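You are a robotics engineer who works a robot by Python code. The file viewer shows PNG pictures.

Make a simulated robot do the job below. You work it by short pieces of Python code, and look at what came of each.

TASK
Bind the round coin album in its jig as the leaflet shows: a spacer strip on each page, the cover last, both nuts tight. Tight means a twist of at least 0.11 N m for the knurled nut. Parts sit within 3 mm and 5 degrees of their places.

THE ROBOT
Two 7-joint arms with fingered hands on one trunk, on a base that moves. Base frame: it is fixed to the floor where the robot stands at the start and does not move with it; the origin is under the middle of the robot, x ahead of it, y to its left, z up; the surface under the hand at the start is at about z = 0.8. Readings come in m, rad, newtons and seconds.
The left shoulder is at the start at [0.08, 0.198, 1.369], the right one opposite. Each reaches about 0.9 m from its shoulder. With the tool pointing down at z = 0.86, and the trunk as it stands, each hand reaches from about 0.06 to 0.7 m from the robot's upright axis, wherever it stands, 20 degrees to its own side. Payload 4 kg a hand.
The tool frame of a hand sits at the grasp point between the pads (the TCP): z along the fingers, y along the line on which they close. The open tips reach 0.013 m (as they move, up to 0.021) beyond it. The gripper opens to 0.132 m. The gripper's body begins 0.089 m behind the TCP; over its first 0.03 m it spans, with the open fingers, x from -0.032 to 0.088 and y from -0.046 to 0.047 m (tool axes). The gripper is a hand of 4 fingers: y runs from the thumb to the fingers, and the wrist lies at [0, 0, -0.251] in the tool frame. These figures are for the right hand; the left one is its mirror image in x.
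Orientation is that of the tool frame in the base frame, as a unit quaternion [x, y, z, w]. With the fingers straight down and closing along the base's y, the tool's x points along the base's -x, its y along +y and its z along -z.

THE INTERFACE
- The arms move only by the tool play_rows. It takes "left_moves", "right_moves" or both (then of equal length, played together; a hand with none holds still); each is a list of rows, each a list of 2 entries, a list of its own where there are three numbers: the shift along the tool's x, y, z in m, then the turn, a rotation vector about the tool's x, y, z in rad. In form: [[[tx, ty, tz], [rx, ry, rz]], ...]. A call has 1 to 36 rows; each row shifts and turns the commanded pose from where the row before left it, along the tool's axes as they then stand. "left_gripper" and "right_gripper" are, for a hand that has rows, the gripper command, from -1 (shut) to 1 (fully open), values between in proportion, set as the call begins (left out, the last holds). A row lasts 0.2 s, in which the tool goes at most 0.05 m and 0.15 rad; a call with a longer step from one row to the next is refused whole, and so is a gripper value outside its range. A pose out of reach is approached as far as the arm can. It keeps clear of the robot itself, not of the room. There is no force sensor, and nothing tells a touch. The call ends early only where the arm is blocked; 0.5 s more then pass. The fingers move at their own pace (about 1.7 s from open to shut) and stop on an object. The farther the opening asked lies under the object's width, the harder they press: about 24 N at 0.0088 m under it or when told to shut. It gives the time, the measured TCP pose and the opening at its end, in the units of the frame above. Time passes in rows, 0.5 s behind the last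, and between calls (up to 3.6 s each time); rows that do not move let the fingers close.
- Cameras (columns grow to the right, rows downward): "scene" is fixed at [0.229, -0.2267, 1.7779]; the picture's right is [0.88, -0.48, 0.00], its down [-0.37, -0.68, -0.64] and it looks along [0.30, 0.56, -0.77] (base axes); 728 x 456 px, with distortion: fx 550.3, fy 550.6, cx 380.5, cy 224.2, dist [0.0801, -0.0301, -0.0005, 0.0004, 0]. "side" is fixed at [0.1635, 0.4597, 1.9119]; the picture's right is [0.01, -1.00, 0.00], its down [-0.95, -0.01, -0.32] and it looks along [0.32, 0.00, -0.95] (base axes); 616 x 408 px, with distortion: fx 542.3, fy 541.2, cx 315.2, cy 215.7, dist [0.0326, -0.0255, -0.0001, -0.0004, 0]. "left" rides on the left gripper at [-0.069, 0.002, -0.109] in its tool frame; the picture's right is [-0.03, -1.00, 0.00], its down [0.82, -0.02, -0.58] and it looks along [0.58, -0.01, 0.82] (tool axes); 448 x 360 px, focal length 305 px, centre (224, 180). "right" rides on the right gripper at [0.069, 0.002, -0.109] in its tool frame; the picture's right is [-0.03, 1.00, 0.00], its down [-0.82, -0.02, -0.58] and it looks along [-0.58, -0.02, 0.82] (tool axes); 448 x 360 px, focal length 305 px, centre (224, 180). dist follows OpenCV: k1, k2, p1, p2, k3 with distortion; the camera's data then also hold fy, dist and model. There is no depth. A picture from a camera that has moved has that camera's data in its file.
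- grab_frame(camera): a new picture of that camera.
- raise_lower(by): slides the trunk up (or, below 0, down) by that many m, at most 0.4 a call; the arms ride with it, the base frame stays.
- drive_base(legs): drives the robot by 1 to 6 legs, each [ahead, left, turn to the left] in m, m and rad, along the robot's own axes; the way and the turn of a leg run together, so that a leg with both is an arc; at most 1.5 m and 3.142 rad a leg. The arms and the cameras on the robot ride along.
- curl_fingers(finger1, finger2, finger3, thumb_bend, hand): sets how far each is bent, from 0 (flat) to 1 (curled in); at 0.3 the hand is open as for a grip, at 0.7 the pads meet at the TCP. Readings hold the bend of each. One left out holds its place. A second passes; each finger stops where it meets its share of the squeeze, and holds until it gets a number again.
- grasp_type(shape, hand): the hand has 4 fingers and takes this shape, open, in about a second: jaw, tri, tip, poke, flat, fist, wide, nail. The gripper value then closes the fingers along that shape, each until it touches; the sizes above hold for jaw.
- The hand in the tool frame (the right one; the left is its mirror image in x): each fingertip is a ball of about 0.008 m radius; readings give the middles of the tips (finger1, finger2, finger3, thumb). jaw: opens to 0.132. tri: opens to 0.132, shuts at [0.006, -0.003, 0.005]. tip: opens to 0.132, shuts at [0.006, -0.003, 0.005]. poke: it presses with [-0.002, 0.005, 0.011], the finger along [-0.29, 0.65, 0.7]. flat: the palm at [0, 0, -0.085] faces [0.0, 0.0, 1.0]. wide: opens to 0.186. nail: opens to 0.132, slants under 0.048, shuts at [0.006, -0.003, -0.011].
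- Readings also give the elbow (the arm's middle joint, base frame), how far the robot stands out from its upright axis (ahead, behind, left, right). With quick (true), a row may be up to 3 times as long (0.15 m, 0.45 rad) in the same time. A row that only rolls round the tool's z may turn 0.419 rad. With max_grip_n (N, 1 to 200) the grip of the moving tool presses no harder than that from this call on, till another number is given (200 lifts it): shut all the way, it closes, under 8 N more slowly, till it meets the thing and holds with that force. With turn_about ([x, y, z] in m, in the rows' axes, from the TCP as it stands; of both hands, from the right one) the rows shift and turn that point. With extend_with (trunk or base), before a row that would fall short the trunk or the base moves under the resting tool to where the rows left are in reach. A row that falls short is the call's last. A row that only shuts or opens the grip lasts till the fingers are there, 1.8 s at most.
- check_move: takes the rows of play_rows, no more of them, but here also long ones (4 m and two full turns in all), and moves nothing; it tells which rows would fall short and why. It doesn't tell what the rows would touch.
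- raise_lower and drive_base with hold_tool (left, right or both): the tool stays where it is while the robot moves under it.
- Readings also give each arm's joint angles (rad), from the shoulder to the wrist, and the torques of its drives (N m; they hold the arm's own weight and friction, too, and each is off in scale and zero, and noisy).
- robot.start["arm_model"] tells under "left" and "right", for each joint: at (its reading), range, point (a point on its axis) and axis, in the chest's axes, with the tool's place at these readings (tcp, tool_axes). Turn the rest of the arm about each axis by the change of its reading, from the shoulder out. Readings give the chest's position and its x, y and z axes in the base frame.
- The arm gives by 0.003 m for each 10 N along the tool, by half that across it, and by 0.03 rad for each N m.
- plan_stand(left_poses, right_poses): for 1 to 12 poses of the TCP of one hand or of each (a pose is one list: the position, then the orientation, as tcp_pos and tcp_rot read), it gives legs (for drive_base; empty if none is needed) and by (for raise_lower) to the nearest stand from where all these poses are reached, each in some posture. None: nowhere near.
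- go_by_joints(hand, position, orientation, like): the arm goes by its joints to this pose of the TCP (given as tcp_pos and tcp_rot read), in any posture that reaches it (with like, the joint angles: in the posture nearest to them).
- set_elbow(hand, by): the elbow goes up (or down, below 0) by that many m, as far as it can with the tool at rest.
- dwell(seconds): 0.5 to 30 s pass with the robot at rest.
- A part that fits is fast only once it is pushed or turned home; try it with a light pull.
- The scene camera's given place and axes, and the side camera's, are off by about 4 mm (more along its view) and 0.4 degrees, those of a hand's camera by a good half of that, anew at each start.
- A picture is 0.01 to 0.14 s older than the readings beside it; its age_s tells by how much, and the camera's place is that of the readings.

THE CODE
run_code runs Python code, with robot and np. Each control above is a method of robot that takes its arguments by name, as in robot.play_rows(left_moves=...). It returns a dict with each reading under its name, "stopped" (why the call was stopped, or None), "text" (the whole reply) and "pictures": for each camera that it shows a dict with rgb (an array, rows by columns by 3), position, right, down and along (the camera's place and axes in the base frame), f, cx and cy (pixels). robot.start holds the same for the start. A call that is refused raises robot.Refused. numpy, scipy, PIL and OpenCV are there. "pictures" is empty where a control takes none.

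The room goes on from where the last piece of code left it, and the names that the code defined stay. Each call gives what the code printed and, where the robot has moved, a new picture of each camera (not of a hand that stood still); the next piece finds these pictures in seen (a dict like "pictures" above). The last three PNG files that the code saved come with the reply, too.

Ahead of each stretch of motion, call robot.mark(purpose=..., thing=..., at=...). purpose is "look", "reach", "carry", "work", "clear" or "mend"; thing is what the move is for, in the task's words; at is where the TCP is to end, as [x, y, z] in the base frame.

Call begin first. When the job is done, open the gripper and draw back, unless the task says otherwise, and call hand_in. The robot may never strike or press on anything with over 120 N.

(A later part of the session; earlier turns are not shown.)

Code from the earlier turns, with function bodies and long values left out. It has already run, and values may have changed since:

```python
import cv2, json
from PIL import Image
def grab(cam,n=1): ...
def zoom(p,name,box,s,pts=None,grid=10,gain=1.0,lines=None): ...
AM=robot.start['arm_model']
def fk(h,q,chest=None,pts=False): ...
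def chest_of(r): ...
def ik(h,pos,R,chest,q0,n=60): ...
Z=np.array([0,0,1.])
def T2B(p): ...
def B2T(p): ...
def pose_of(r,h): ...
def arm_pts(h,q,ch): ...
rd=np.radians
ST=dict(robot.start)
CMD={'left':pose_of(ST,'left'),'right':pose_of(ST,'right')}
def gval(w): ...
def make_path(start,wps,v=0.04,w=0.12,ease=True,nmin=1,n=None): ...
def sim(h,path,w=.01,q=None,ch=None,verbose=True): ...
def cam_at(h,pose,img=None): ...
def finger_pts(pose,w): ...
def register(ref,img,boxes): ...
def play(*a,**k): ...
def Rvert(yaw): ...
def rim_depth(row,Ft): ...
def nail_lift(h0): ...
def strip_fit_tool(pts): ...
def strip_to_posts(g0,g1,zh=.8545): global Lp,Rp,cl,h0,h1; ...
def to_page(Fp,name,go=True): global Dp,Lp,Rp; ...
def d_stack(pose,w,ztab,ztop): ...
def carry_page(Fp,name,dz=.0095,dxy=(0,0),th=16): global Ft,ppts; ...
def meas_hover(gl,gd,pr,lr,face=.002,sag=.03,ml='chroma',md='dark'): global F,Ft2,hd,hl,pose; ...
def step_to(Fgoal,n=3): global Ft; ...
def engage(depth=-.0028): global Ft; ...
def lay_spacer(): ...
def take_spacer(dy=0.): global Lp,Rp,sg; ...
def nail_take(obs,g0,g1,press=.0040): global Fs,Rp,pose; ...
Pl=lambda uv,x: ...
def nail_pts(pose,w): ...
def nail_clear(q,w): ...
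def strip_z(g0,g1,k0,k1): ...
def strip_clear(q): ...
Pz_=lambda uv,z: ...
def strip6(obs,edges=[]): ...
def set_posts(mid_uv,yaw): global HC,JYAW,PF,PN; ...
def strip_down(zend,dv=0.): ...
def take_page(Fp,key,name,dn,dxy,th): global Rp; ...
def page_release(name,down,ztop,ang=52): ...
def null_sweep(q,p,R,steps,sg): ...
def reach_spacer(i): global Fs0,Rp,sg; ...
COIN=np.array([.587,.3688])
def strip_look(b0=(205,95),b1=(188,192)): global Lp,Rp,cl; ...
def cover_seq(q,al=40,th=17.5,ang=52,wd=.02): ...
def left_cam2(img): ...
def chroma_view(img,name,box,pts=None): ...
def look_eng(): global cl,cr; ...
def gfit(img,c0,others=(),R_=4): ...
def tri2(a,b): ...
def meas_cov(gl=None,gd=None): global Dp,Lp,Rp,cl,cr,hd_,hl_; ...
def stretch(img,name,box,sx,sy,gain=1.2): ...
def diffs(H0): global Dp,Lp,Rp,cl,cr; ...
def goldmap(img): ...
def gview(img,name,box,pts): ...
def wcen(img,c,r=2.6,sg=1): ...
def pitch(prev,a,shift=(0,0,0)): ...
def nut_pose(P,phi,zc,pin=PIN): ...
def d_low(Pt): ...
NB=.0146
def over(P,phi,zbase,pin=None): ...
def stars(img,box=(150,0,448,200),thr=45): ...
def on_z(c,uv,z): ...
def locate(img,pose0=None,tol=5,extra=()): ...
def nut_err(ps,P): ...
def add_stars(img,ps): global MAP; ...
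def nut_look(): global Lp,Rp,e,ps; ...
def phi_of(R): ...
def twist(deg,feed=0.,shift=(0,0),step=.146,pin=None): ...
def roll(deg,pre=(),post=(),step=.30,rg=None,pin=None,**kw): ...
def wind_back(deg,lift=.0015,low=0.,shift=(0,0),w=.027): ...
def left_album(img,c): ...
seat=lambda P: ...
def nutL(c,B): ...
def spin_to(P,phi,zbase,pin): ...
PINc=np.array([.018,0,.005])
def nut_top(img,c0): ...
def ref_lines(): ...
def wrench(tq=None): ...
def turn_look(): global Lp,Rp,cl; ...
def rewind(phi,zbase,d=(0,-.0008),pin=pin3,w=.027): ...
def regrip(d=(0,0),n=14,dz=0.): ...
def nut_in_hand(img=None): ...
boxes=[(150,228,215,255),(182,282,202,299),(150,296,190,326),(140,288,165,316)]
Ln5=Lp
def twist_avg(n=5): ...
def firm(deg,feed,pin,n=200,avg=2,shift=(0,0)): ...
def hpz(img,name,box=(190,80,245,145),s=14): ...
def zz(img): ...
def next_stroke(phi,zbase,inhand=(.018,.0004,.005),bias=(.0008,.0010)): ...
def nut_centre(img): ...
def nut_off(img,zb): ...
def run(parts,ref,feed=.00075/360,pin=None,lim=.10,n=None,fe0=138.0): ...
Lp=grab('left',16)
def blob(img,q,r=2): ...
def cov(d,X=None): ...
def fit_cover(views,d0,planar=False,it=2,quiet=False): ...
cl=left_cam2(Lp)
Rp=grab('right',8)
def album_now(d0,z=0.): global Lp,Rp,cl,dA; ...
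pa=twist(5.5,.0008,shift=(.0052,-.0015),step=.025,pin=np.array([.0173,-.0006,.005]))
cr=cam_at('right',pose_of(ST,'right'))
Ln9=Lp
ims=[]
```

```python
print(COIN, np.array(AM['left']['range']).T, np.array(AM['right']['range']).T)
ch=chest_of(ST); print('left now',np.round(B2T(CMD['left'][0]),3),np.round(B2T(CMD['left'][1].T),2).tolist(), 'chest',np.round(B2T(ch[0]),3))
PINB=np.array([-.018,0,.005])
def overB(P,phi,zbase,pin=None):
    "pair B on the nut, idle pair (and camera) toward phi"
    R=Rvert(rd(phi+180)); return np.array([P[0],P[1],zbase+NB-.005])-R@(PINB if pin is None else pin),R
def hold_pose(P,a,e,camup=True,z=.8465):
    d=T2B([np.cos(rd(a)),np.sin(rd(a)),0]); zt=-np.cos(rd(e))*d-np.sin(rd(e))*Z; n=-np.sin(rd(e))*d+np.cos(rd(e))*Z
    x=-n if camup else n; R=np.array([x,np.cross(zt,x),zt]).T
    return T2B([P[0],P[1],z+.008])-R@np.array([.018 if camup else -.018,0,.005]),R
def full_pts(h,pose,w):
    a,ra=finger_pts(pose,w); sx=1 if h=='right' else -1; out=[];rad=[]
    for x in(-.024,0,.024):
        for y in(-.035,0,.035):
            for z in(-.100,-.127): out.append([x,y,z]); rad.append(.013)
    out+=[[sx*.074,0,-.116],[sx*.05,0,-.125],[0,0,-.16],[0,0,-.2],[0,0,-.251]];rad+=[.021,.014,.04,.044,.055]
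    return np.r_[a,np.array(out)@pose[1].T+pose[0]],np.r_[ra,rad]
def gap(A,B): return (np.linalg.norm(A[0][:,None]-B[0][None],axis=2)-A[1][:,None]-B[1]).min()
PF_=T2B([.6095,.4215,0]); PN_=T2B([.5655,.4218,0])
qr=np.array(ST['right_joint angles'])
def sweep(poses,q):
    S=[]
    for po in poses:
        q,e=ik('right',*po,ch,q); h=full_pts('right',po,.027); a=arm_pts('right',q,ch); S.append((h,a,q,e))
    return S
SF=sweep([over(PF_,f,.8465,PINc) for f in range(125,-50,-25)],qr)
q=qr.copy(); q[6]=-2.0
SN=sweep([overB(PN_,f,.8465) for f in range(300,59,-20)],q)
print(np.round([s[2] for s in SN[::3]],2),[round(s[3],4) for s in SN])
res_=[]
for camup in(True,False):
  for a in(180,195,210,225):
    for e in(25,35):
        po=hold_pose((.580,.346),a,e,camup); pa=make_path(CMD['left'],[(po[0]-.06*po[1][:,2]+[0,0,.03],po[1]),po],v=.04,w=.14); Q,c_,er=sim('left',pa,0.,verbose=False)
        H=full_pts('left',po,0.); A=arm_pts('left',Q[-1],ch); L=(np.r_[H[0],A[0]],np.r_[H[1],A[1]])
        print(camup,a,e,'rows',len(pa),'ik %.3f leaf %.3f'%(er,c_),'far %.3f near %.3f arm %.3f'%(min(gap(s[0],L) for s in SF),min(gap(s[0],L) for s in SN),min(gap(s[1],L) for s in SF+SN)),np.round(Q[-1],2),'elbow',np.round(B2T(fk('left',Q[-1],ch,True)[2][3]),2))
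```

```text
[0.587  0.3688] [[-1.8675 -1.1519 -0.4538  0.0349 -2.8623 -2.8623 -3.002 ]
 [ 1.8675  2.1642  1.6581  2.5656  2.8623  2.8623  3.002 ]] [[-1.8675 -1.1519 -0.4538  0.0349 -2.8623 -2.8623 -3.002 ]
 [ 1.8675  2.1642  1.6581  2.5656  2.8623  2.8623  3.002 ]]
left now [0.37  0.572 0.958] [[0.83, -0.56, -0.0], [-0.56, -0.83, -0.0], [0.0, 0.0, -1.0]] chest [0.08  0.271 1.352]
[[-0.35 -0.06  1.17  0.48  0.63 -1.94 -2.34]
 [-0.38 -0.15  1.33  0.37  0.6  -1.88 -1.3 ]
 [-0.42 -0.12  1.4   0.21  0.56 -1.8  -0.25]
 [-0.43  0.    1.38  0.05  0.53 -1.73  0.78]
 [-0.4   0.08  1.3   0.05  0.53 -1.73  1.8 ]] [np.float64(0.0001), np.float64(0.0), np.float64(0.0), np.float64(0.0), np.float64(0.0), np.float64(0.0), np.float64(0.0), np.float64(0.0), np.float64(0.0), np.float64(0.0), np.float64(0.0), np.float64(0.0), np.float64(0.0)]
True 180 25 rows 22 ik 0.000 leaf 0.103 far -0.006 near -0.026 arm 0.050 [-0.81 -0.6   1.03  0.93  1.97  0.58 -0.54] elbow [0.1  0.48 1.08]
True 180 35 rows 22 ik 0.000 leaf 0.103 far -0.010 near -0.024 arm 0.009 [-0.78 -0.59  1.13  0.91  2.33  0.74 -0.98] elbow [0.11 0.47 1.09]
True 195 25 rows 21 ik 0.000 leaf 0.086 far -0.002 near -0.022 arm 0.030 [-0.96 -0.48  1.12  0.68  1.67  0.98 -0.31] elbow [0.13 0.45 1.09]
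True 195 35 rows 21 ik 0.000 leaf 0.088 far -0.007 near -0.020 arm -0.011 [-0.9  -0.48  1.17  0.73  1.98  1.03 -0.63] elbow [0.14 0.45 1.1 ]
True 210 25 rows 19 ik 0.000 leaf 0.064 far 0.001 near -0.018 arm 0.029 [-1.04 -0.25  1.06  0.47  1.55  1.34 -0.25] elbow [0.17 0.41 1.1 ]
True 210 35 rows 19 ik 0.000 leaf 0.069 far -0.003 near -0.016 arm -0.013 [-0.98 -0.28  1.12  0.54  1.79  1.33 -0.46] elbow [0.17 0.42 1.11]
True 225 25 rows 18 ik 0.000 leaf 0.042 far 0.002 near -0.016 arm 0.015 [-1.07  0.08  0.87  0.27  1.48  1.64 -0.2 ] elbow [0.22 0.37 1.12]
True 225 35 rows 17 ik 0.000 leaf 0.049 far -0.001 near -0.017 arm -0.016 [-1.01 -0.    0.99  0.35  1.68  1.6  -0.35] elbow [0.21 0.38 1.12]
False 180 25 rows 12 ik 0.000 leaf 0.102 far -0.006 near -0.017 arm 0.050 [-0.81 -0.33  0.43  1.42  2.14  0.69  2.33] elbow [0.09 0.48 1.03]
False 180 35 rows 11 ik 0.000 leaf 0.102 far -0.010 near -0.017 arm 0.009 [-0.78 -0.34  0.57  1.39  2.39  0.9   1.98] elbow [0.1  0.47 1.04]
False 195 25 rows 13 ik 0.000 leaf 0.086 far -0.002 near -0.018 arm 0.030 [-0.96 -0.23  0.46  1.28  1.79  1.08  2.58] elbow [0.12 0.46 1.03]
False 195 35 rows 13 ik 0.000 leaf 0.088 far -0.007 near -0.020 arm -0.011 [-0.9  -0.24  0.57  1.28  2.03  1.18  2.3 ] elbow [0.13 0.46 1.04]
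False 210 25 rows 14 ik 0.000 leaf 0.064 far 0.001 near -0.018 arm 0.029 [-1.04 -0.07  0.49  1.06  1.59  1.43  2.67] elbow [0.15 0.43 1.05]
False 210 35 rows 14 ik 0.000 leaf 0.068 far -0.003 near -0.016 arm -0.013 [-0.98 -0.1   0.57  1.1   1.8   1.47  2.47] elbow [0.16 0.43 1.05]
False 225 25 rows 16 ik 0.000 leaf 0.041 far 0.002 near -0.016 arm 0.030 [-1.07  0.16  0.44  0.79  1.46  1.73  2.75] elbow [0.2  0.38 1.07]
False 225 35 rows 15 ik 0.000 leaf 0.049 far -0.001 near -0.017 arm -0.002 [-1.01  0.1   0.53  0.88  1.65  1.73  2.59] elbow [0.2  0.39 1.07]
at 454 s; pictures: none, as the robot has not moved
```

```python
SFa=(np.vstack([s[0][0] for s in SF]),np.hstack([s[0][1] for s in SF]))
SN=sweep([overB(PN_,f,.8465) for f in range(300,59,-10)],np.r_[qr[:6],-2.]); SNa=(np.vstack([s[0][0] for s in SN]),np.hstack([s[0][1] for s in SN]))
SAa=(np.vstack([s[1][0] for s in SF+SN]),np.hstack([s[1][1] for s in SF+SN]))
for camup in(True,False):
  for a in(195,210,225,240):
    for e in(8,16):
        best=None
        for u in np.arange(.555,.62,.005):
            for v in np.arange(.325,.365,.003):
                rr=np.hypot(u-.586,v-.3818)
                if rr>.055 or (best and rr>=best[0]): continue
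                H=full_pts('left',hold_pose((u,v),a,e,camup),0.); g=min(gap(SFa,H),gap(SNa,H))
                if g>.004: best=(rr,u,v,g)
        if not best: print(camup,a,e,'none'); continue
        po=hold_pose(best[1:3],a,e,camup); pa=make_path(CMD['left'],[(po[0]-.06*po[1][:,2]+[0,0,.03],po[1]),po],v=.04,w=.14); Q,c_,er=sim('left',pa,0.,verbose=False)
        H=full_pts('left',po,0.); A=arm_pts('left',Q[-1],ch); L=(np.r_[H[0],A[0]],np.r_[H[1],A[1]]); Ht=B2T(L[0])
        print(camup,a,e,'r,u,v,gap',np.round(best,3),'rows',len(pa),'ik %.3f leaf %.3f arm %.3f low %.3f'%(er,c_,gap(SAa,L),(Ht[:,2]-L[1]).min()),np.round(Q[-1],2),'elbow',np.round(B2T(fk('left',Q[-1],ch,True)[2][3]),2))
```

```text
True 195 8 none
True 195 16 none
True 210 8 none
True 210 16 none
True 225 8 r,u,v,gap [0.052 0.575 0.331 0.005] rows 19 ik 0.000 leaf 0.019 arm 0.017 low 0.847 [-1.16  0.48  0.34  0.13  1.13  1.83  0.04] elbow [0.24 0.32 1.11]
True 225 16 none
True 240 8 r,u,v,gap [0.047 0.6   0.337 0.004] rows 17 ik 0.043 leaf -0.014 arm 0.004 low 0.847 [-1.1   0.72 -0.12  0.52  1.11  2.1  -0.22] elbow [0.26 0.32 1.11]
True 240 16 r,u,v,gap [0.051 0.585 0.331 0.004] rows 18 ik 0.021 leaf -0.007 arm -0.029 low 0.847 [-1.11  0.86 -0.19  0.38  1.29  1.99 -0.09] elbow [0.28 0.3  1.13]
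False 195 8 none
False 195 16 none
False 210 8 none
False 210 16 none
False 225 8 r,u,v,gap [0.052 0.575 0.331 0.005] rows 17 ik 0.001 leaf 0.019 arm 0.060 low 0.795 [-1.16  0.59 -0.21  0.76  1.12  1.86  2.98] elbow [0.22 0.34 1.07]
False 225 16 none
False 240 8 r,u,v,gap [0.047 0.6   0.337 0.004] rows 18 ik 0.057 leaf -0.014 arm -0.039 low 0.795 [-1.1   0.95 -0.26  0.24  1.16  2.03  2.98] elbow [0.29 0.3  1.15]
False 240 16 r,u,v,gap [0.051 0.585 0.331 0.004] rows 18 ik 0.022 leaf -0.012 arm -0.044 low 0.813 [-1.11  0.95 -0.24  0.28  1.3   1.96  2.98] elbow [0.28 0.29 1.15]
at 454 s; pictures: none, as the robot has not moved
```

```python
K=[grab('right',30)]
def small(deg,feed,pin,avg=5,ref=None,shift=(0,0),**kw):
    pa=twist(deg,feed,pin=pin,step=.05,shift=shift); robot.mark(purpose='work',thing='knurled nut',at=pa[-1][0].tolist())
    play(right=pa,**kw); x=twist_avg(avg); global Lp,Rp; Rp=grab('right',30); K.append(Rp); Lp=grab('left',12)
    o=register(ref or Ln9,Lp,[(150,228,215,255),(140,288,165,316),(180,282,198,298)]); print('phi',round(phi_of(CMD['right'][1]),1),'far edge',round(nut_in_hand(),1),'album',np.round(o[1:,:2]-o[0,:2],2).ravel(),np.round(o[1:,2],2),ST['right_fingertips'])
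    ims=[]
    for k in K[-2:]:
        zoom(k,'t.png',(190,82,245,145),12,grid=5,gain=1.3); ims.append(np.array(Image.open('t.png')))
    Image.fromarray(np.hstack(ims)).save('h.png'); zoom(Lp,'t.png',(120,250,250,345),7,grid=10,gain=1.8); return x
small(7.5,.0003,np.array([.0173,-.0006,.005]))
```

```text
right n 3 err mm [0.2 1.4 3.3] mrad [-3.  3. -1.] w 0.0074 q [-0.337, 0.248, 0.969, 0.3, 0.581, -1.841, -1.164] t 455.3
twist [-0.042  0.062 -0.054  0.068 -0.003  0.013] mean [-0.14  -0.402  0.007] q7 -1.166
phi 49.0 far edge 139.6 album [-0.16 -0.1   0.22  0.01] [0.11 0.08] [[0.0178, 0.0117, 0.0042], [-0.0187, 0.0074, 0.0049], [-0.0175, -0.0025, 0.0043], [0.018, -0.0133, 0.0053]]
at 458 s; pictures: scene, right, side, h.png, t.png
```

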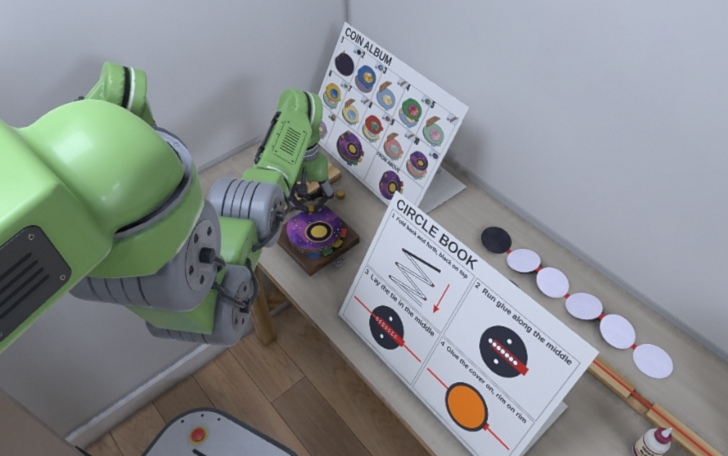

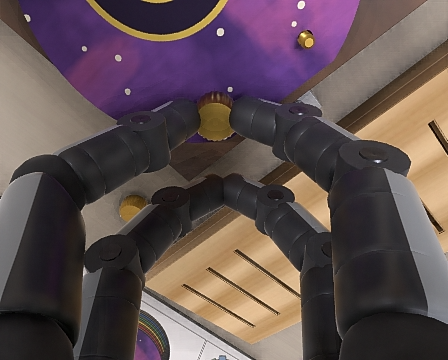

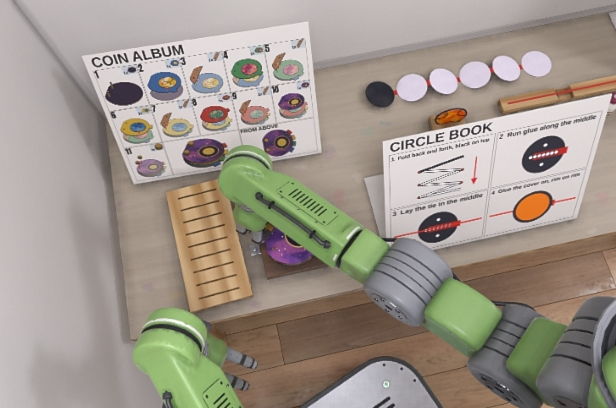

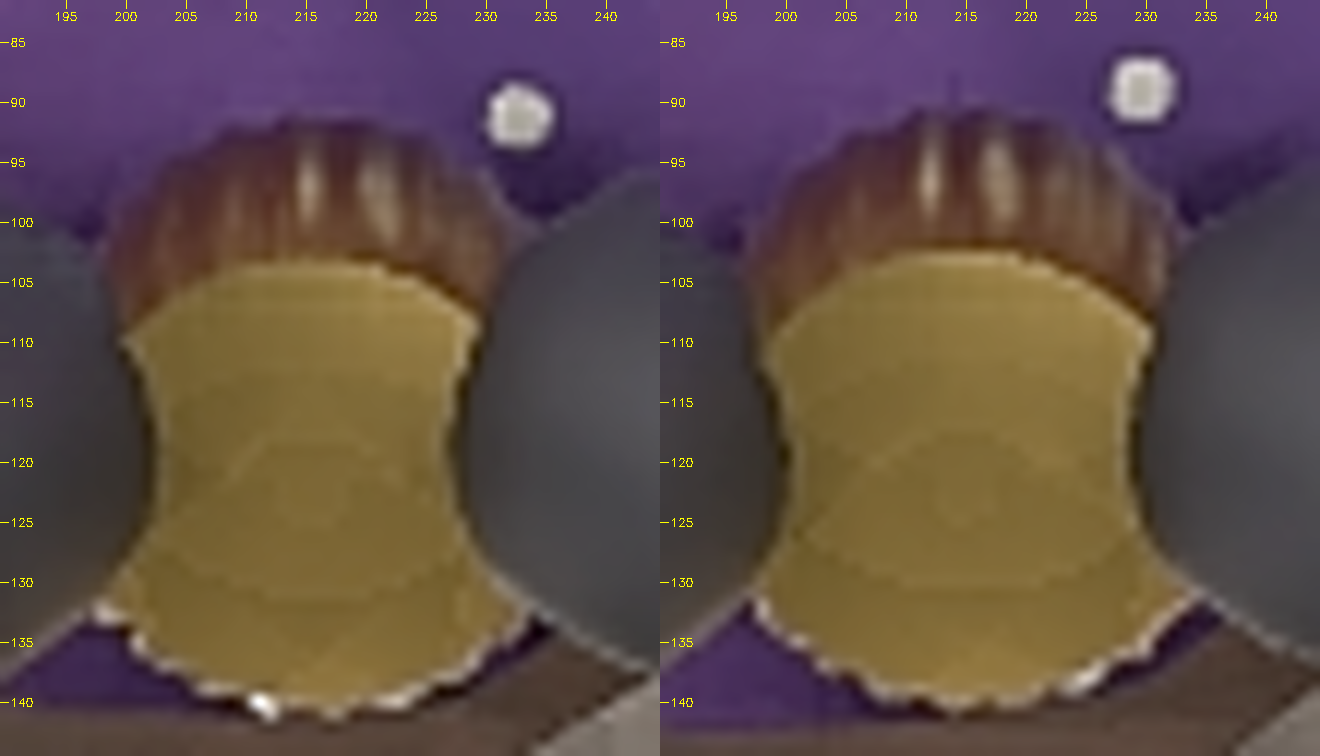

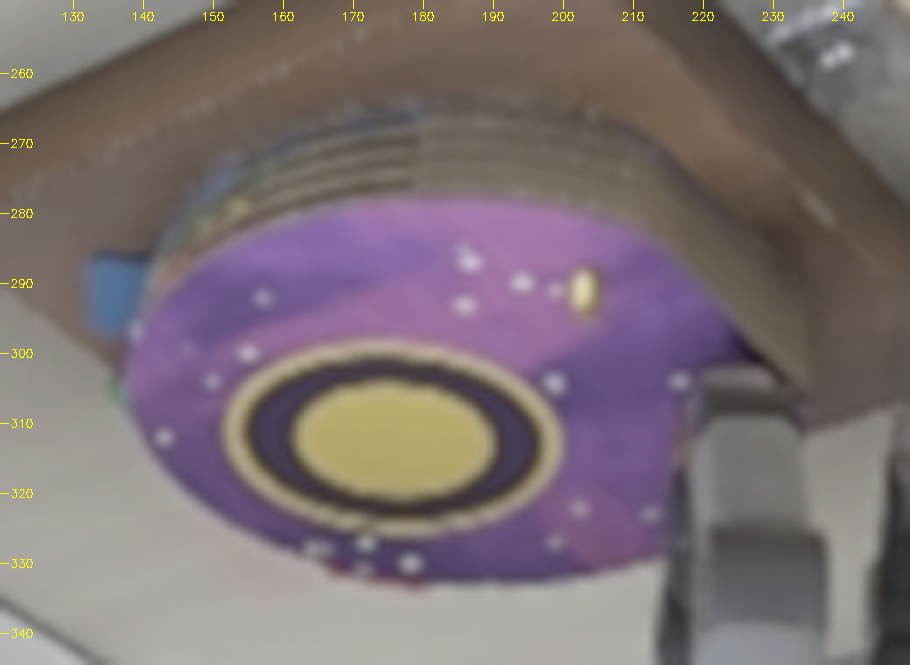

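```python
p,R=CMD['right']; tg=(p+R@np.array([-.0005,-.0004,0]),R)
robot.mark(purpose='work',thing='knurled nut',at=tg[0].tolist()); play(right=[tg]*4,rg=gval(.0085),max_grip_n=200)
Rp=grab('right',30); K.append(Rp); print(nut_in_hand(),ST['right_fingertips'],ST['right_bend'],np.round(wrench(),3))
ims=[]
for k in K[-2:]:
    zoom(k,'t.png',(190,82,245,145),12,grid=5,gain=1.3); ims.append(np.array(Image.open('t.png')))
Image.fromarray(np.hstack(ims)).save('h.png'); zoom(Rp,'t.png',(130,80,310,220),6,grid=10,gain=1.6)
```

```text
right n 4 err mm [0.9 1.5 5. ] mrad [-3.  3. -1.] w 0.0095 q [-0.337, 0.258, 0.962, 0.297, 0.581, -1.841, -1.166] t 459.5
132.91624875707993 [[0.0174, 0.0145, 0.0061], [-0.0186, 0.0121, 0.005], [-0.0185, -0.0116, 0.0052], [0.0177, -0.0133, 0.005]] [0.66, 0.68, 0.68, 0.67] [ 0.837  0.122 -0.062]
at 462 s; pictures: scene, side, h.png, t.png
```

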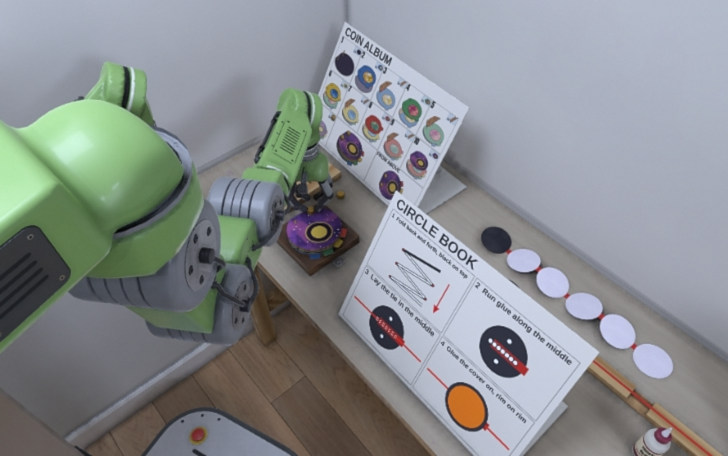

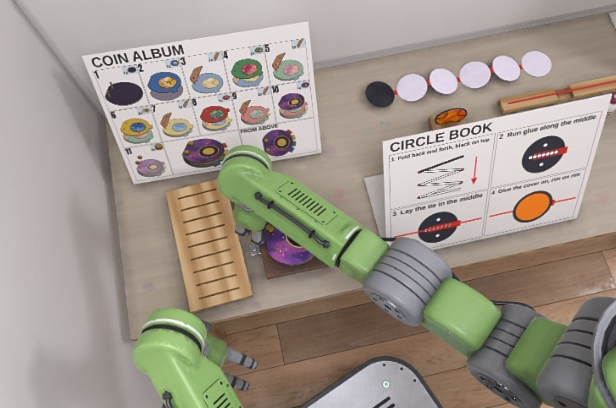

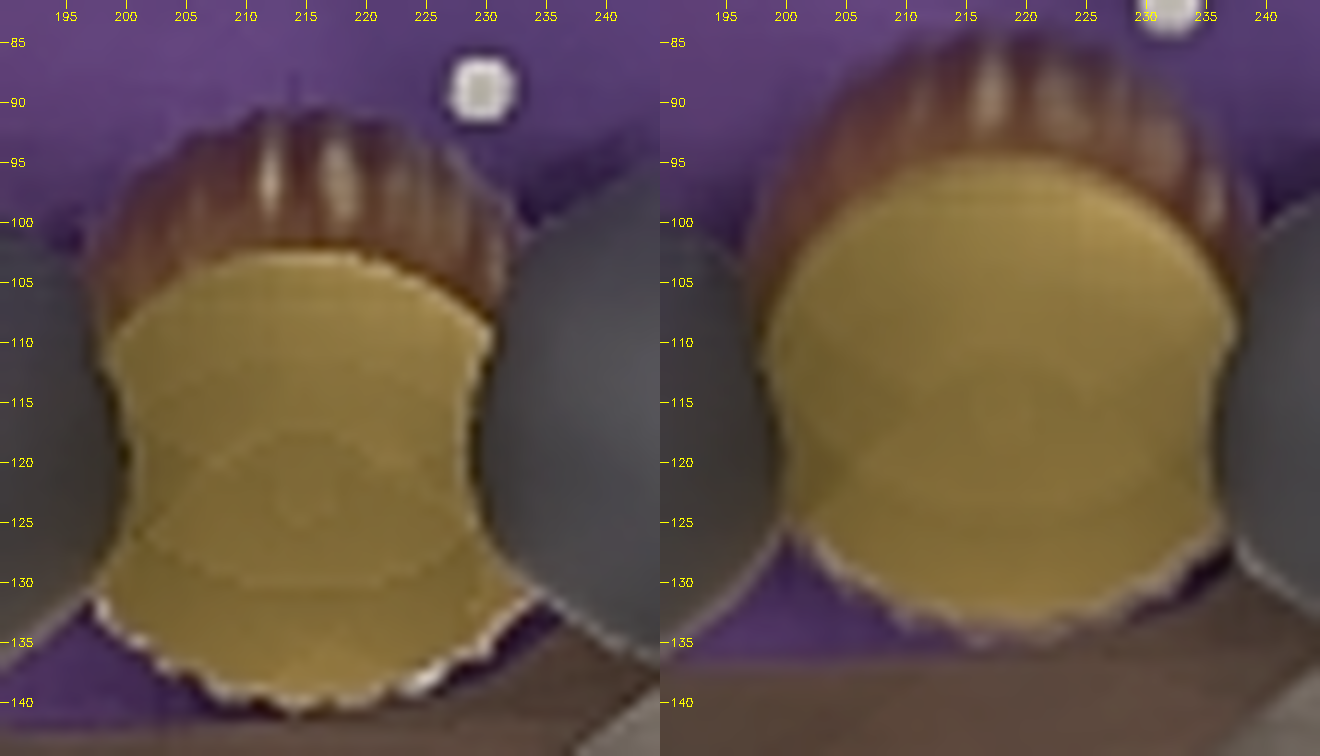

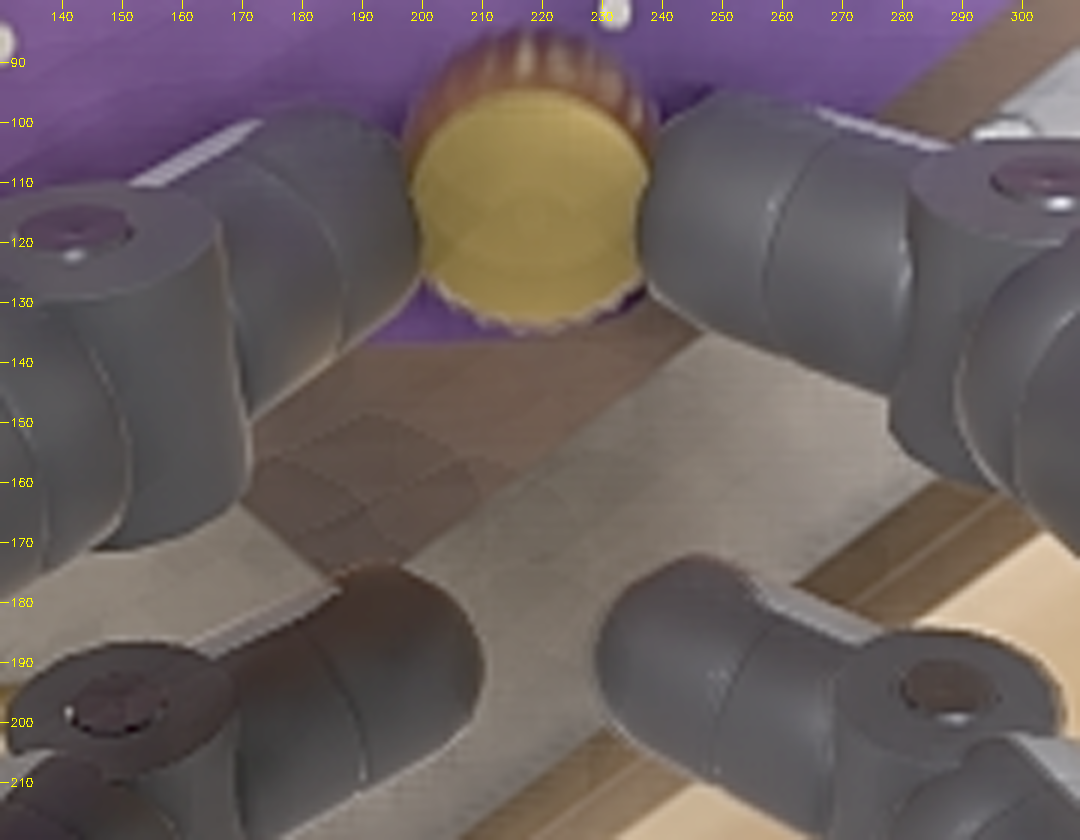

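```python
Rp=grab('right',12); K.append(Rp); Lp=grab('left',12)
o=register(Ln9,Lp,[(150,228,215,255),(140,288,165,316),(180,282,198,298)]); print('far edge',round(nut_in_hand(),1),'album',np.round(o[1:,:2]-o[0,:2],2).ravel(),np.round(o[1:,2],2))
zoom(Rp,'r.png',(180,75,250,150),12,grid=10,gain=1.4,lines=ref_lines()); zoom(Lp,'l.png',(120,250,270,345),7,grid=10,gain=1.8)
```

```text
far edge 136.6 album [-1.5   0.05 -2.05 -0.01] [0.13 0.1 ]
at 462 s; pictures: r.png, l.png
```

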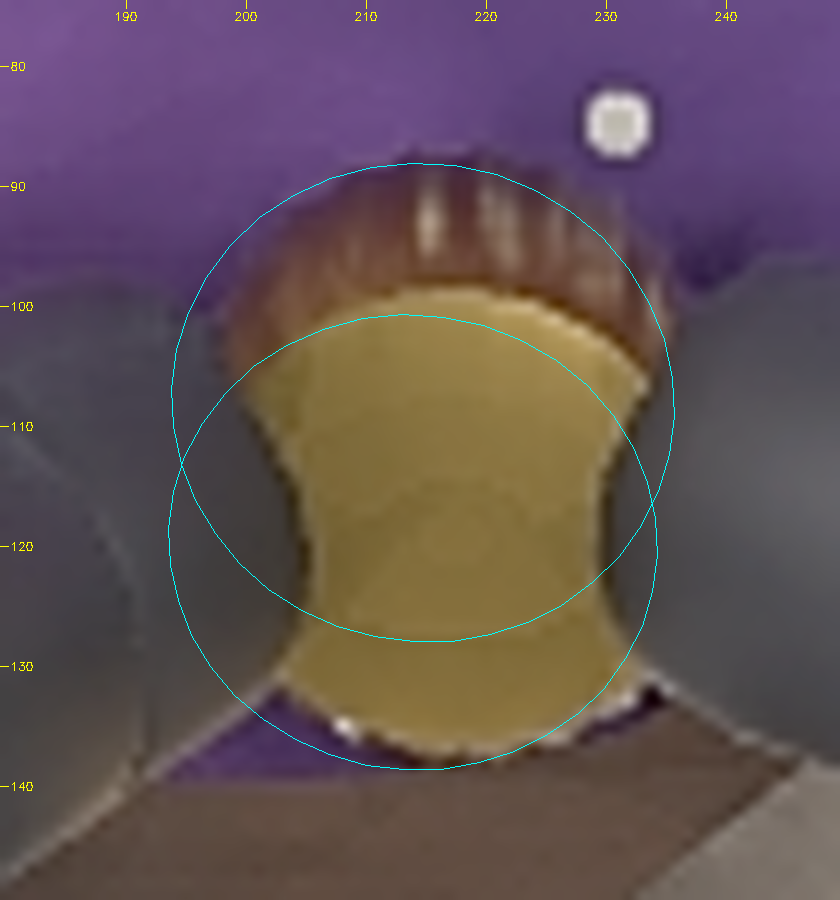

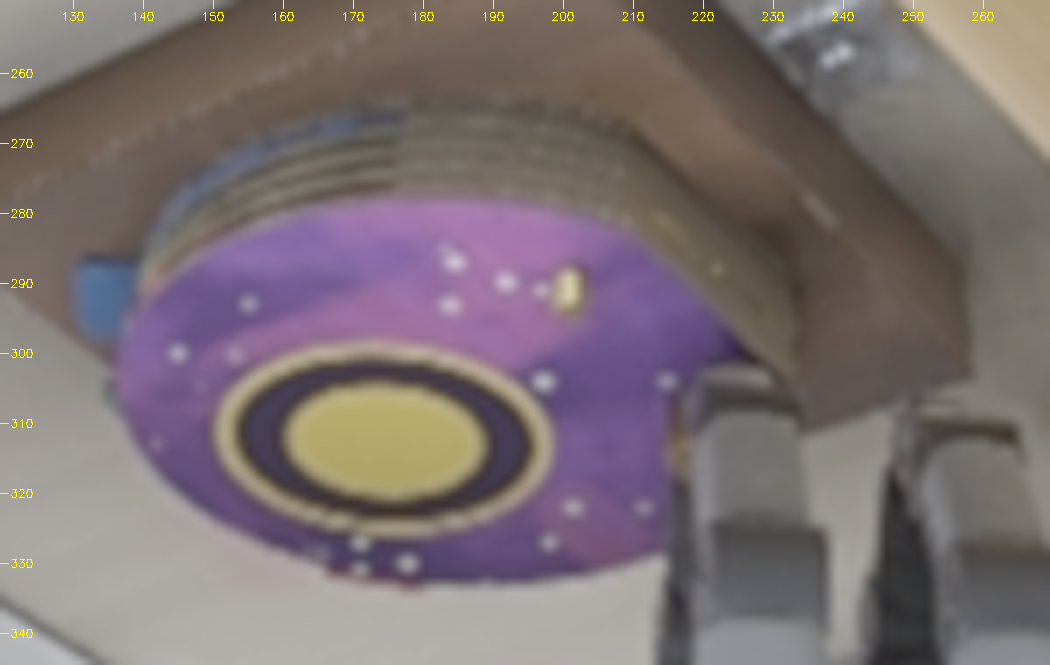

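```python
Ln10=Lp; K[-1]=grab('right',30)
small(7.5,.0002,np.array([.0183,0,.005]),ref=Ln10); print(ST['right_bend'])
```

```text
right n 3 err mm [1.6 1.3 4.1] mrad [-2. -0. -4.] w 0.0089 q [-0.333, 0.253, 0.974, 0.284, 0.571, -1.824, -1.04] t 463.6
twist [ 0.043 -0.076  0.014  0.135  0.004  0.129] mean [0.182 0.102 0.042] q7 -1.04
phi 41.5 far edge 134.0 album [0.39 0.03 0.64 0.03] [0.08 0.09] [[0.0185, 0.0142, 0.0054], [-0.0174, 0.01, 0.0059], [-0.0179, -0.0104, 0.0039], [0.0178, -0.0131, 0.0063]]
[0.66, 0.69, 0.69, 0.67]
at 468 s; pictures: scene, right, side, h.png, t.png
```

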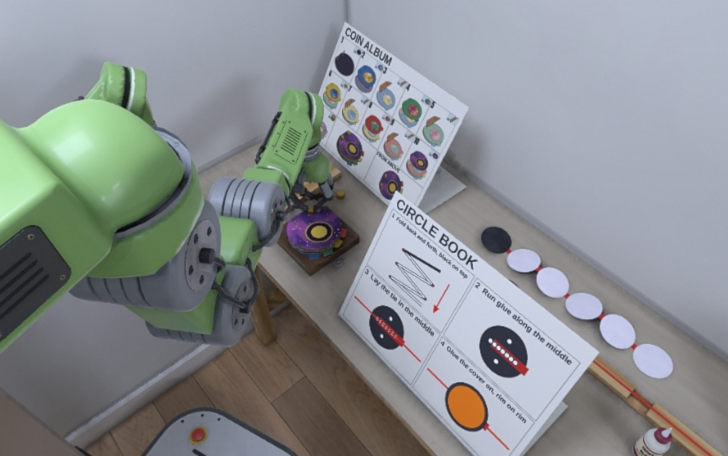

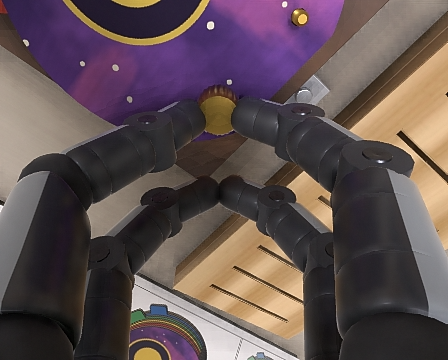

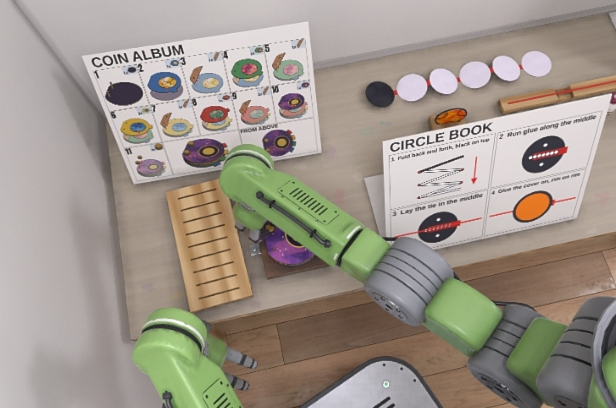

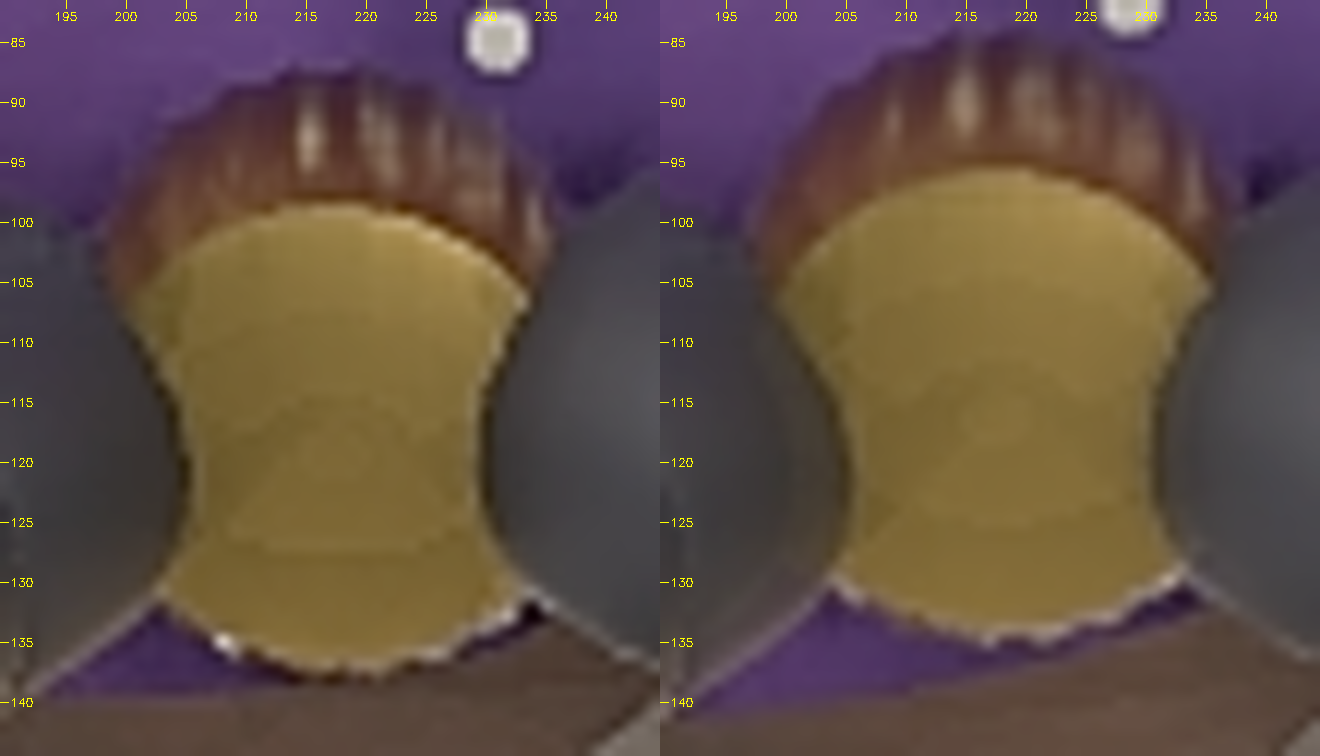

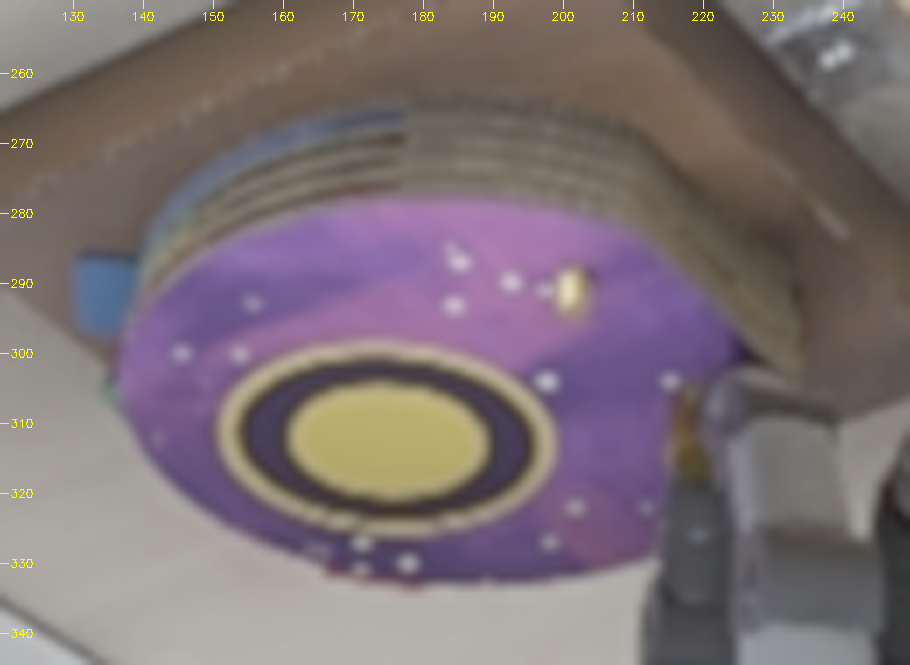

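```python
def lview(I,box=(200,258,245,325),s=9):
    A=I['avg'][box[1]:box[3],box[0]:box[2]]; A=np.clip((A-25)/(110-25),0,1)**.8*255
    a=np.ascontiguousarray(cv2.resize(A.astype(np.uint8),None,fx=s,fy=s,interpolation=cv2.INTER_CUBIC))
    for v in range(260,box[3],5):
        y=int((v-box[1]+.5)*s); cv2.line(a,(a.shape[1]-14,y),(a.shape[1],y),(255,255,0),1); cv2.putText(a,str(v),(a.shape[1]-42,y+4),0,.38,(255,255,0),1)
    return a
Lp=grab('left',30)
Image.fromarray(np.hstack([lview(globals()[n]) for n in['Ln2','Ln5','Ln8','Lp']])).save('cmp.png')
for nm in ['Ln1','Ln2','Ln3','Ln5','Ln6','Ln7','Ln8','Ln9','Ln10','Lp']:
    I=globals()[nm]; o=register(Ln5,I,[(150,228,215,255)])[0,:2]
    row=[blob(I,np.array(q)+o,2) for q in[(202.3,291),(193.5,290.2),(198,304.6),(216,304.6),(211.7,323),(202,322.5),(178,330.3),(154,300.4)]]
    print(nm,[None if r is None else np.round(r-o,1).tolist() for r in row])
```

```text
Ln1 [[203.2, 292.0], [194.6, 290.6], [195.9, 307.5], None, [210.1, 324.0], None, [175.2, 330.0], [154.9, 299.3]]
Ln2 [[202.7, 291.8], [194.2, 290.8], [197.9, 305.5], None, [209.1, 320.4], None, [176.4, 330.9], [154.7, 299.9]]
Ln3 [[202.5, 291.8], [194.3, 290.7], [200.2, 307.5], None, [211.4, 323.9], None, [176.8, 330.9], [154.9, 299.9]]
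Ln5 [[201.6, 290.7], [192.6, 290.1], [197.0, 305.2], [215.5, 304.7], [211.5, 323.0], None, [177.3, 331.0], [154.6, 301.4]]
Ln6 [[201.6, 291.5], [193.6, 290.0], [196.1, 307.3], None, [211.5, 323.0], None, None, [154.3, 299.9]]
Ln7 [[202.6, 290.9], [194.2, 290.0], [195.7, 306.9], [216.9, 304.2], None, [204.1, 323.9], None, [155.1, 300.0]]
Ln8 [[202.3, 290.9], [194.4, 289.9], [196.2, 306.8], None, [212.3, 323.0], None, [178.0, 330.0], [155.1, 299.8]]
Ln9 [[202.5, 290.9], [193.8, 289.8], [195.7, 306.9], [216.5, 303.9], [214.8, 321.8], [202.5, 322.0], [178.8, 330.0], [154.9, 299.9]]
Ln10 [[200.5, 290.8], [191.7, 289.7], [196.8, 304.3], [214.7, 303.9], [211.4, 322.0], [201.3, 321.9], [177.9, 329.9], [153.1, 300.1]]
Lp [[200.6, 291.0], [192.5, 289.8], [197.5, 304.1], [215.2, 303.9], [211.9, 322.0], [201.6, 321.9], [177.9, 330.0], [153.7, 300.0]]
at 468 s; pictures: cmp.png
```

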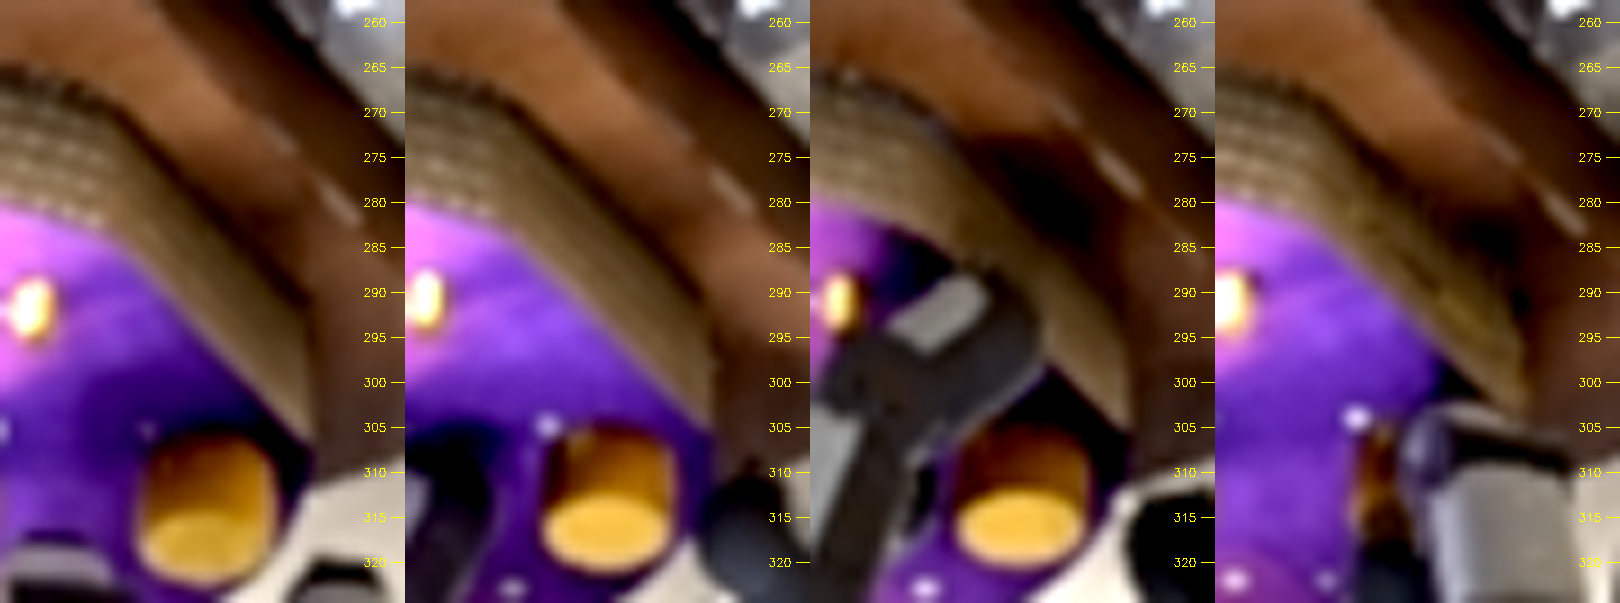

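```python
ch=chest_of(ST); qr=np.array(ST['right_joint angles'])
SF=sweep([over(PF_,f,.8465,PINc) for f in range(125,-136,-10)],qr); FS=np.arange(125,-136,-10)
SAa=(np.vstack([s[1][0] for s in SF]),np.hstack([s[1][1] for s in SF]))
for camup in(False,True):
  for a in(180,190,200):
    for e in(15,22):
      for P_ in[(.556,.366),(.560,.355),(.552,.360)]:
        po=hold_pose(P_,a,e,camup); H=full_pts('left',po,0.); g=np.array([gap(s[0],H) for s in SF])
        pa=make_path(CMD['left'],[(po[0]-.06*po[1][:,2]+[0,0,.03],po[1]),po],v=.04,w=.14); Q,c_,er=sim('left',pa,0.,verbose=False)
        A=arm_pts('left',Q[-1],ch); L=(np.r_[H[0],A[0]],np.r_[H[1],A[1]]); Ht=B2T(L[0])
        print(camup,a,e,P_,'gap %.3f'%g.min(),'bad phi',FS[g<.004][[0,-1]] if (g<.004).any() else '-', 'rows',len(pa),'ik %.3f arm %.3f low %.3f'%(er,gap(SAa,L),(Ht[:,2]-L[1]).min()),np.round(Q[-1],2))
```

```text
False 180 15 (0.556, 0.366) gap -0.011 bad phi [ 125 -115] rows 13 ik 0.000 arm 0.111 low 0.811 [-0.82 -0.34  0.22  1.53  1.68  0.55  2.85]
False 180 15 (0.56, 0.355) gap -0.008 bad phi [ 125 -105] rows 13 ik 0.000 arm 0.106 low 0.811 [-0.85 -0.32  0.23  1.5   1.67  0.59  2.85]
False 180 15 (0.552, 0.36) gap -0.005 bad phi [ -75 -105] rows 13 ik 0.000 arm 0.110 low 0.811 [-0.85 -0.35  0.23  1.53  1.67  0.59  2.86]
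False 180 22 (0.556, 0.366) gap -0.014 bad phi [ 125 -125] rows 13 ik 0.000 arm 0.084 low 0.827 [-0.8  -0.41  0.37  1.52  2.05  0.62  2.46]
False 180 22 (0.56, 0.355) gap -0.011 bad phi [ 125 -115] rows 13 ik 0.000 arm 0.078 low 0.827 [-0.83 -0.38  0.37  1.49  2.02  0.65  2.48]
False 180 22 (0.552, 0.36) gap -0.008 bad phi [ 125 -115] rows 13 ik 0.000 arm 0.084 low 0.827 [-0.83 -0.41  0.37  1.52  2.02  0.64  2.48]
False 190 15 (0.556, 0.366) gap -0.009 bad phi [ 125 -115] rows 14 ik 0.000 arm 0.101 low 0.811 [-0.95 -0.31  0.31  1.41  1.54  0.9   2.88]
False 190 15 (0.56, 0.355) gap -0.005 bad phi [ -65 -105] rows 14 ik 0.000 arm 0.097 low 0.811 [-0.97 -0.28  0.31  1.37  1.53  0.92  2.88]
False 190 15 (0.552, 0.36) gap -0.003 bad phi [ -75 -105] rows 14 ik 0.000 arm 0.102 low 0.811 [-0.98 -0.31  0.31  1.4   1.53  0.93  2.88]
False 190 22 (0.556, 0.366) gap -0.012 bad phi [ 125 -115] rows 13 ik 0.000 arm 0.071 low 0.827 [-0.92 -0.35  0.41  1.43  1.79  0.92  2.63]
False 190 22 (0.56, 0.355) gap -0.009 bad phi [ 125 -105] rows 13 ik 0.000 arm 0.067 low 0.827 [-0.95 -0.33  0.41  1.4   1.77  0.94  2.63]
False 190 22 (0.552, 0.36) gap -0.006 bad phi [ -65 -105] rows 13 ik 0.000 arm 0.072 low 0.827 [-0.95 -0.36  0.41  1.43  1.77  0.94  2.63]
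False 200 15 (0.556, 0.366) gap -0.009 bad phi [ 125 -115] rows 15 ik 0.000 arm 0.092 low 0.811 [-1.04 -0.24  0.37  1.26  1.44  1.2   2.87]
False 200 15 (0.56, 0.355) gap -0.004 bad phi [-65 -95] rows 15 ik 0.000 arm 0.089 low 0.811 [-1.06 -0.21  0.38  1.22  1.43  1.22  2.87]
False 200 15 (0.552, 0.36) gap -0.003 bad phi [-75 -95] rows 15 ik 0.000 arm 0.092 low 0.811 [-1.06 -0.24  0.38  1.25  1.43  1.22  2.86]
False 200 22 (0.556, 0.366) gap -0.012 bad phi [ 125 -115] rows 14 ik 0.000 arm 0.061 low 0.827 [-1.01 -0.28  0.45  1.3   1.64  1.2   2.69]
False 200 22 (0.56, 0.355) gap -0.007 bad phi [ -65 -105] rows 14 ik 0.000 arm 0.059 low 0.827 [-1.02 -0.25  0.45  1.27  1.63  1.22  2.69]
False 200 22 (0.552, 0.36) gap -0.005 bad phi [ -65 -105] rows 14 ik 0.000 arm 0.062 low 0.827 [-1.03 -0.28  0.46  1.29  1.62  1.22  2.69]
True 180 15 (0.556, 0.366) gap -0.011 bad phi [ 125 -115] rows 22 ik 0.000 arm 0.074 low 0.847 [-0.82 -0.65  0.88  1.03  1.41  0.53  0.02]
True 180 15 (0.56, 0.355) gap -0.008 bad phi [ 125 -105] rows 22 ik 0.000 arm 0.070 low 0.847 [-0.85 -0.62  0.9   0.99  1.41  0.57  0.02]
True 180 15 (0.552, 0.36) gap -0.005 bad phi [ -75 -105] rows 22 ik 0.000 arm 0.070 low 0.847 [-0.85 -0.65  0.9   1.02  1.4   0.57  0.02]
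True 180 22 (0.556, 0.366) gap -0.014 bad phi [ 125 -125] rows 22 ik 0.000 arm 0.062 low 0.847 [-0.8  -0.69  0.98  1.04  1.83  0.53 -0.39]
True 180 22 (0.56, 0.355) gap -0.011 bad phi [ 125 -115] rows 22 ik 0.000 arm 0.060 low 0.847 [-0.83 -0.66  0.99  1.01  1.81  0.56 -0.37]
True 180 22 (0.552, 0.36) gap -0.008 bad phi [ 125 -115] rows 22 ik 0.000 arm 0.062 low 0.847 [-0.83 -0.7   0.99  1.04  1.81  0.56 -0.37]
True 190 15 (0.556, 0.366) gap -0.009 bad phi [ 125 -115] rows 21 ik 0.000 arm 0.067 low 0.847 [-0.95 -0.61  1.02  0.81  1.36  0.87  0.  ]
True 190 15 (0.56, 0.355) gap -0.005 bad phi [ -65 -105] rows 21 ik 0.000 arm 0.065 low 0.847 [-0.97 -0.58  1.03  0.77  1.35  0.9  -0.  ]
True 190 15 (0.552, 0.36) gap -0.003 bad phi [ -75 -105] rows 21 ik 0.000 arm 0.065 low 0.847 [-0.98 -0.61  1.03  0.8   1.35  0.9   0.  ]
True 190 22 (0.556, 0.366) gap -0.012 bad phi [ 125 -115] rows 21 ik 0.000 arm 0.060 low 0.847 [-0.92 -0.65  1.08  0.87  1.64  0.84 -0.25]
True 190 22 (0.56, 0.355) gap -0.009 bad phi [ 125 -105] rows 21 ik 0.000 arm 0.059 low 0.847 [-0.94 -0.61  1.08  0.83  1.63  0.86 -0.25]
True 190 22 (0.552, 0.36) gap -0.006 bad phi [ -65 -105] rows 21 ik 0.000 arm 0.059 low 0.847 [-0.95 -0.65  1.09  0.86  1.62  0.87 -0.25]
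True 200 15 (0.556, 0.366) gap -0.009 bad phi [ 125 -115] rows 21 ik 0.000 arm 0.064 low 0.847 [-1.04 -0.5   1.09  0.6   1.32  1.16 -0.02]
True 200 15 (0.56, 0.355) gap -0.004 bad phi [-65 -95] rows 21 ik 0.000 arm 0.062 low 0.847 [-1.06 -0.46  1.08  0.56  1.32  1.18 -0.02]
True 200 15 (0.552, 0.36) gap -0.003 bad phi [-75 -95] rows 21 ik 0.000 arm 0.062 low 0.847 [-1.06 -0.5   1.1   0.58  1.32  1.19 -0.03]
True 200 22 (0.556, 0.366) gap -0.012 bad phi [ 125 -115] rows 20 ik 0.000 arm 0.058 low 0.847 [-1.01 -0.55  1.14  0.68  1.54  1.12 -0.2 ]
True 200 22 (0.56, 0.355) gap -0.007 bad phi [ -65 -105] rows 20 ik 0.000 arm 0.057 low 0.847 [-1.02 -0.5   1.14  0.64  1.53  1.14 -0.2 ]
True 200 22 (0.552, 0.36) gap -0.005 bad phi [ -65 -105] rows 20 ik 0.000 arm 0.056 low 0.847 [-1.03 -0.54  1.15  0.67  1.53  1.14 -0.2 ]
at 468 s; pictures: none, as the robot has not moved
```

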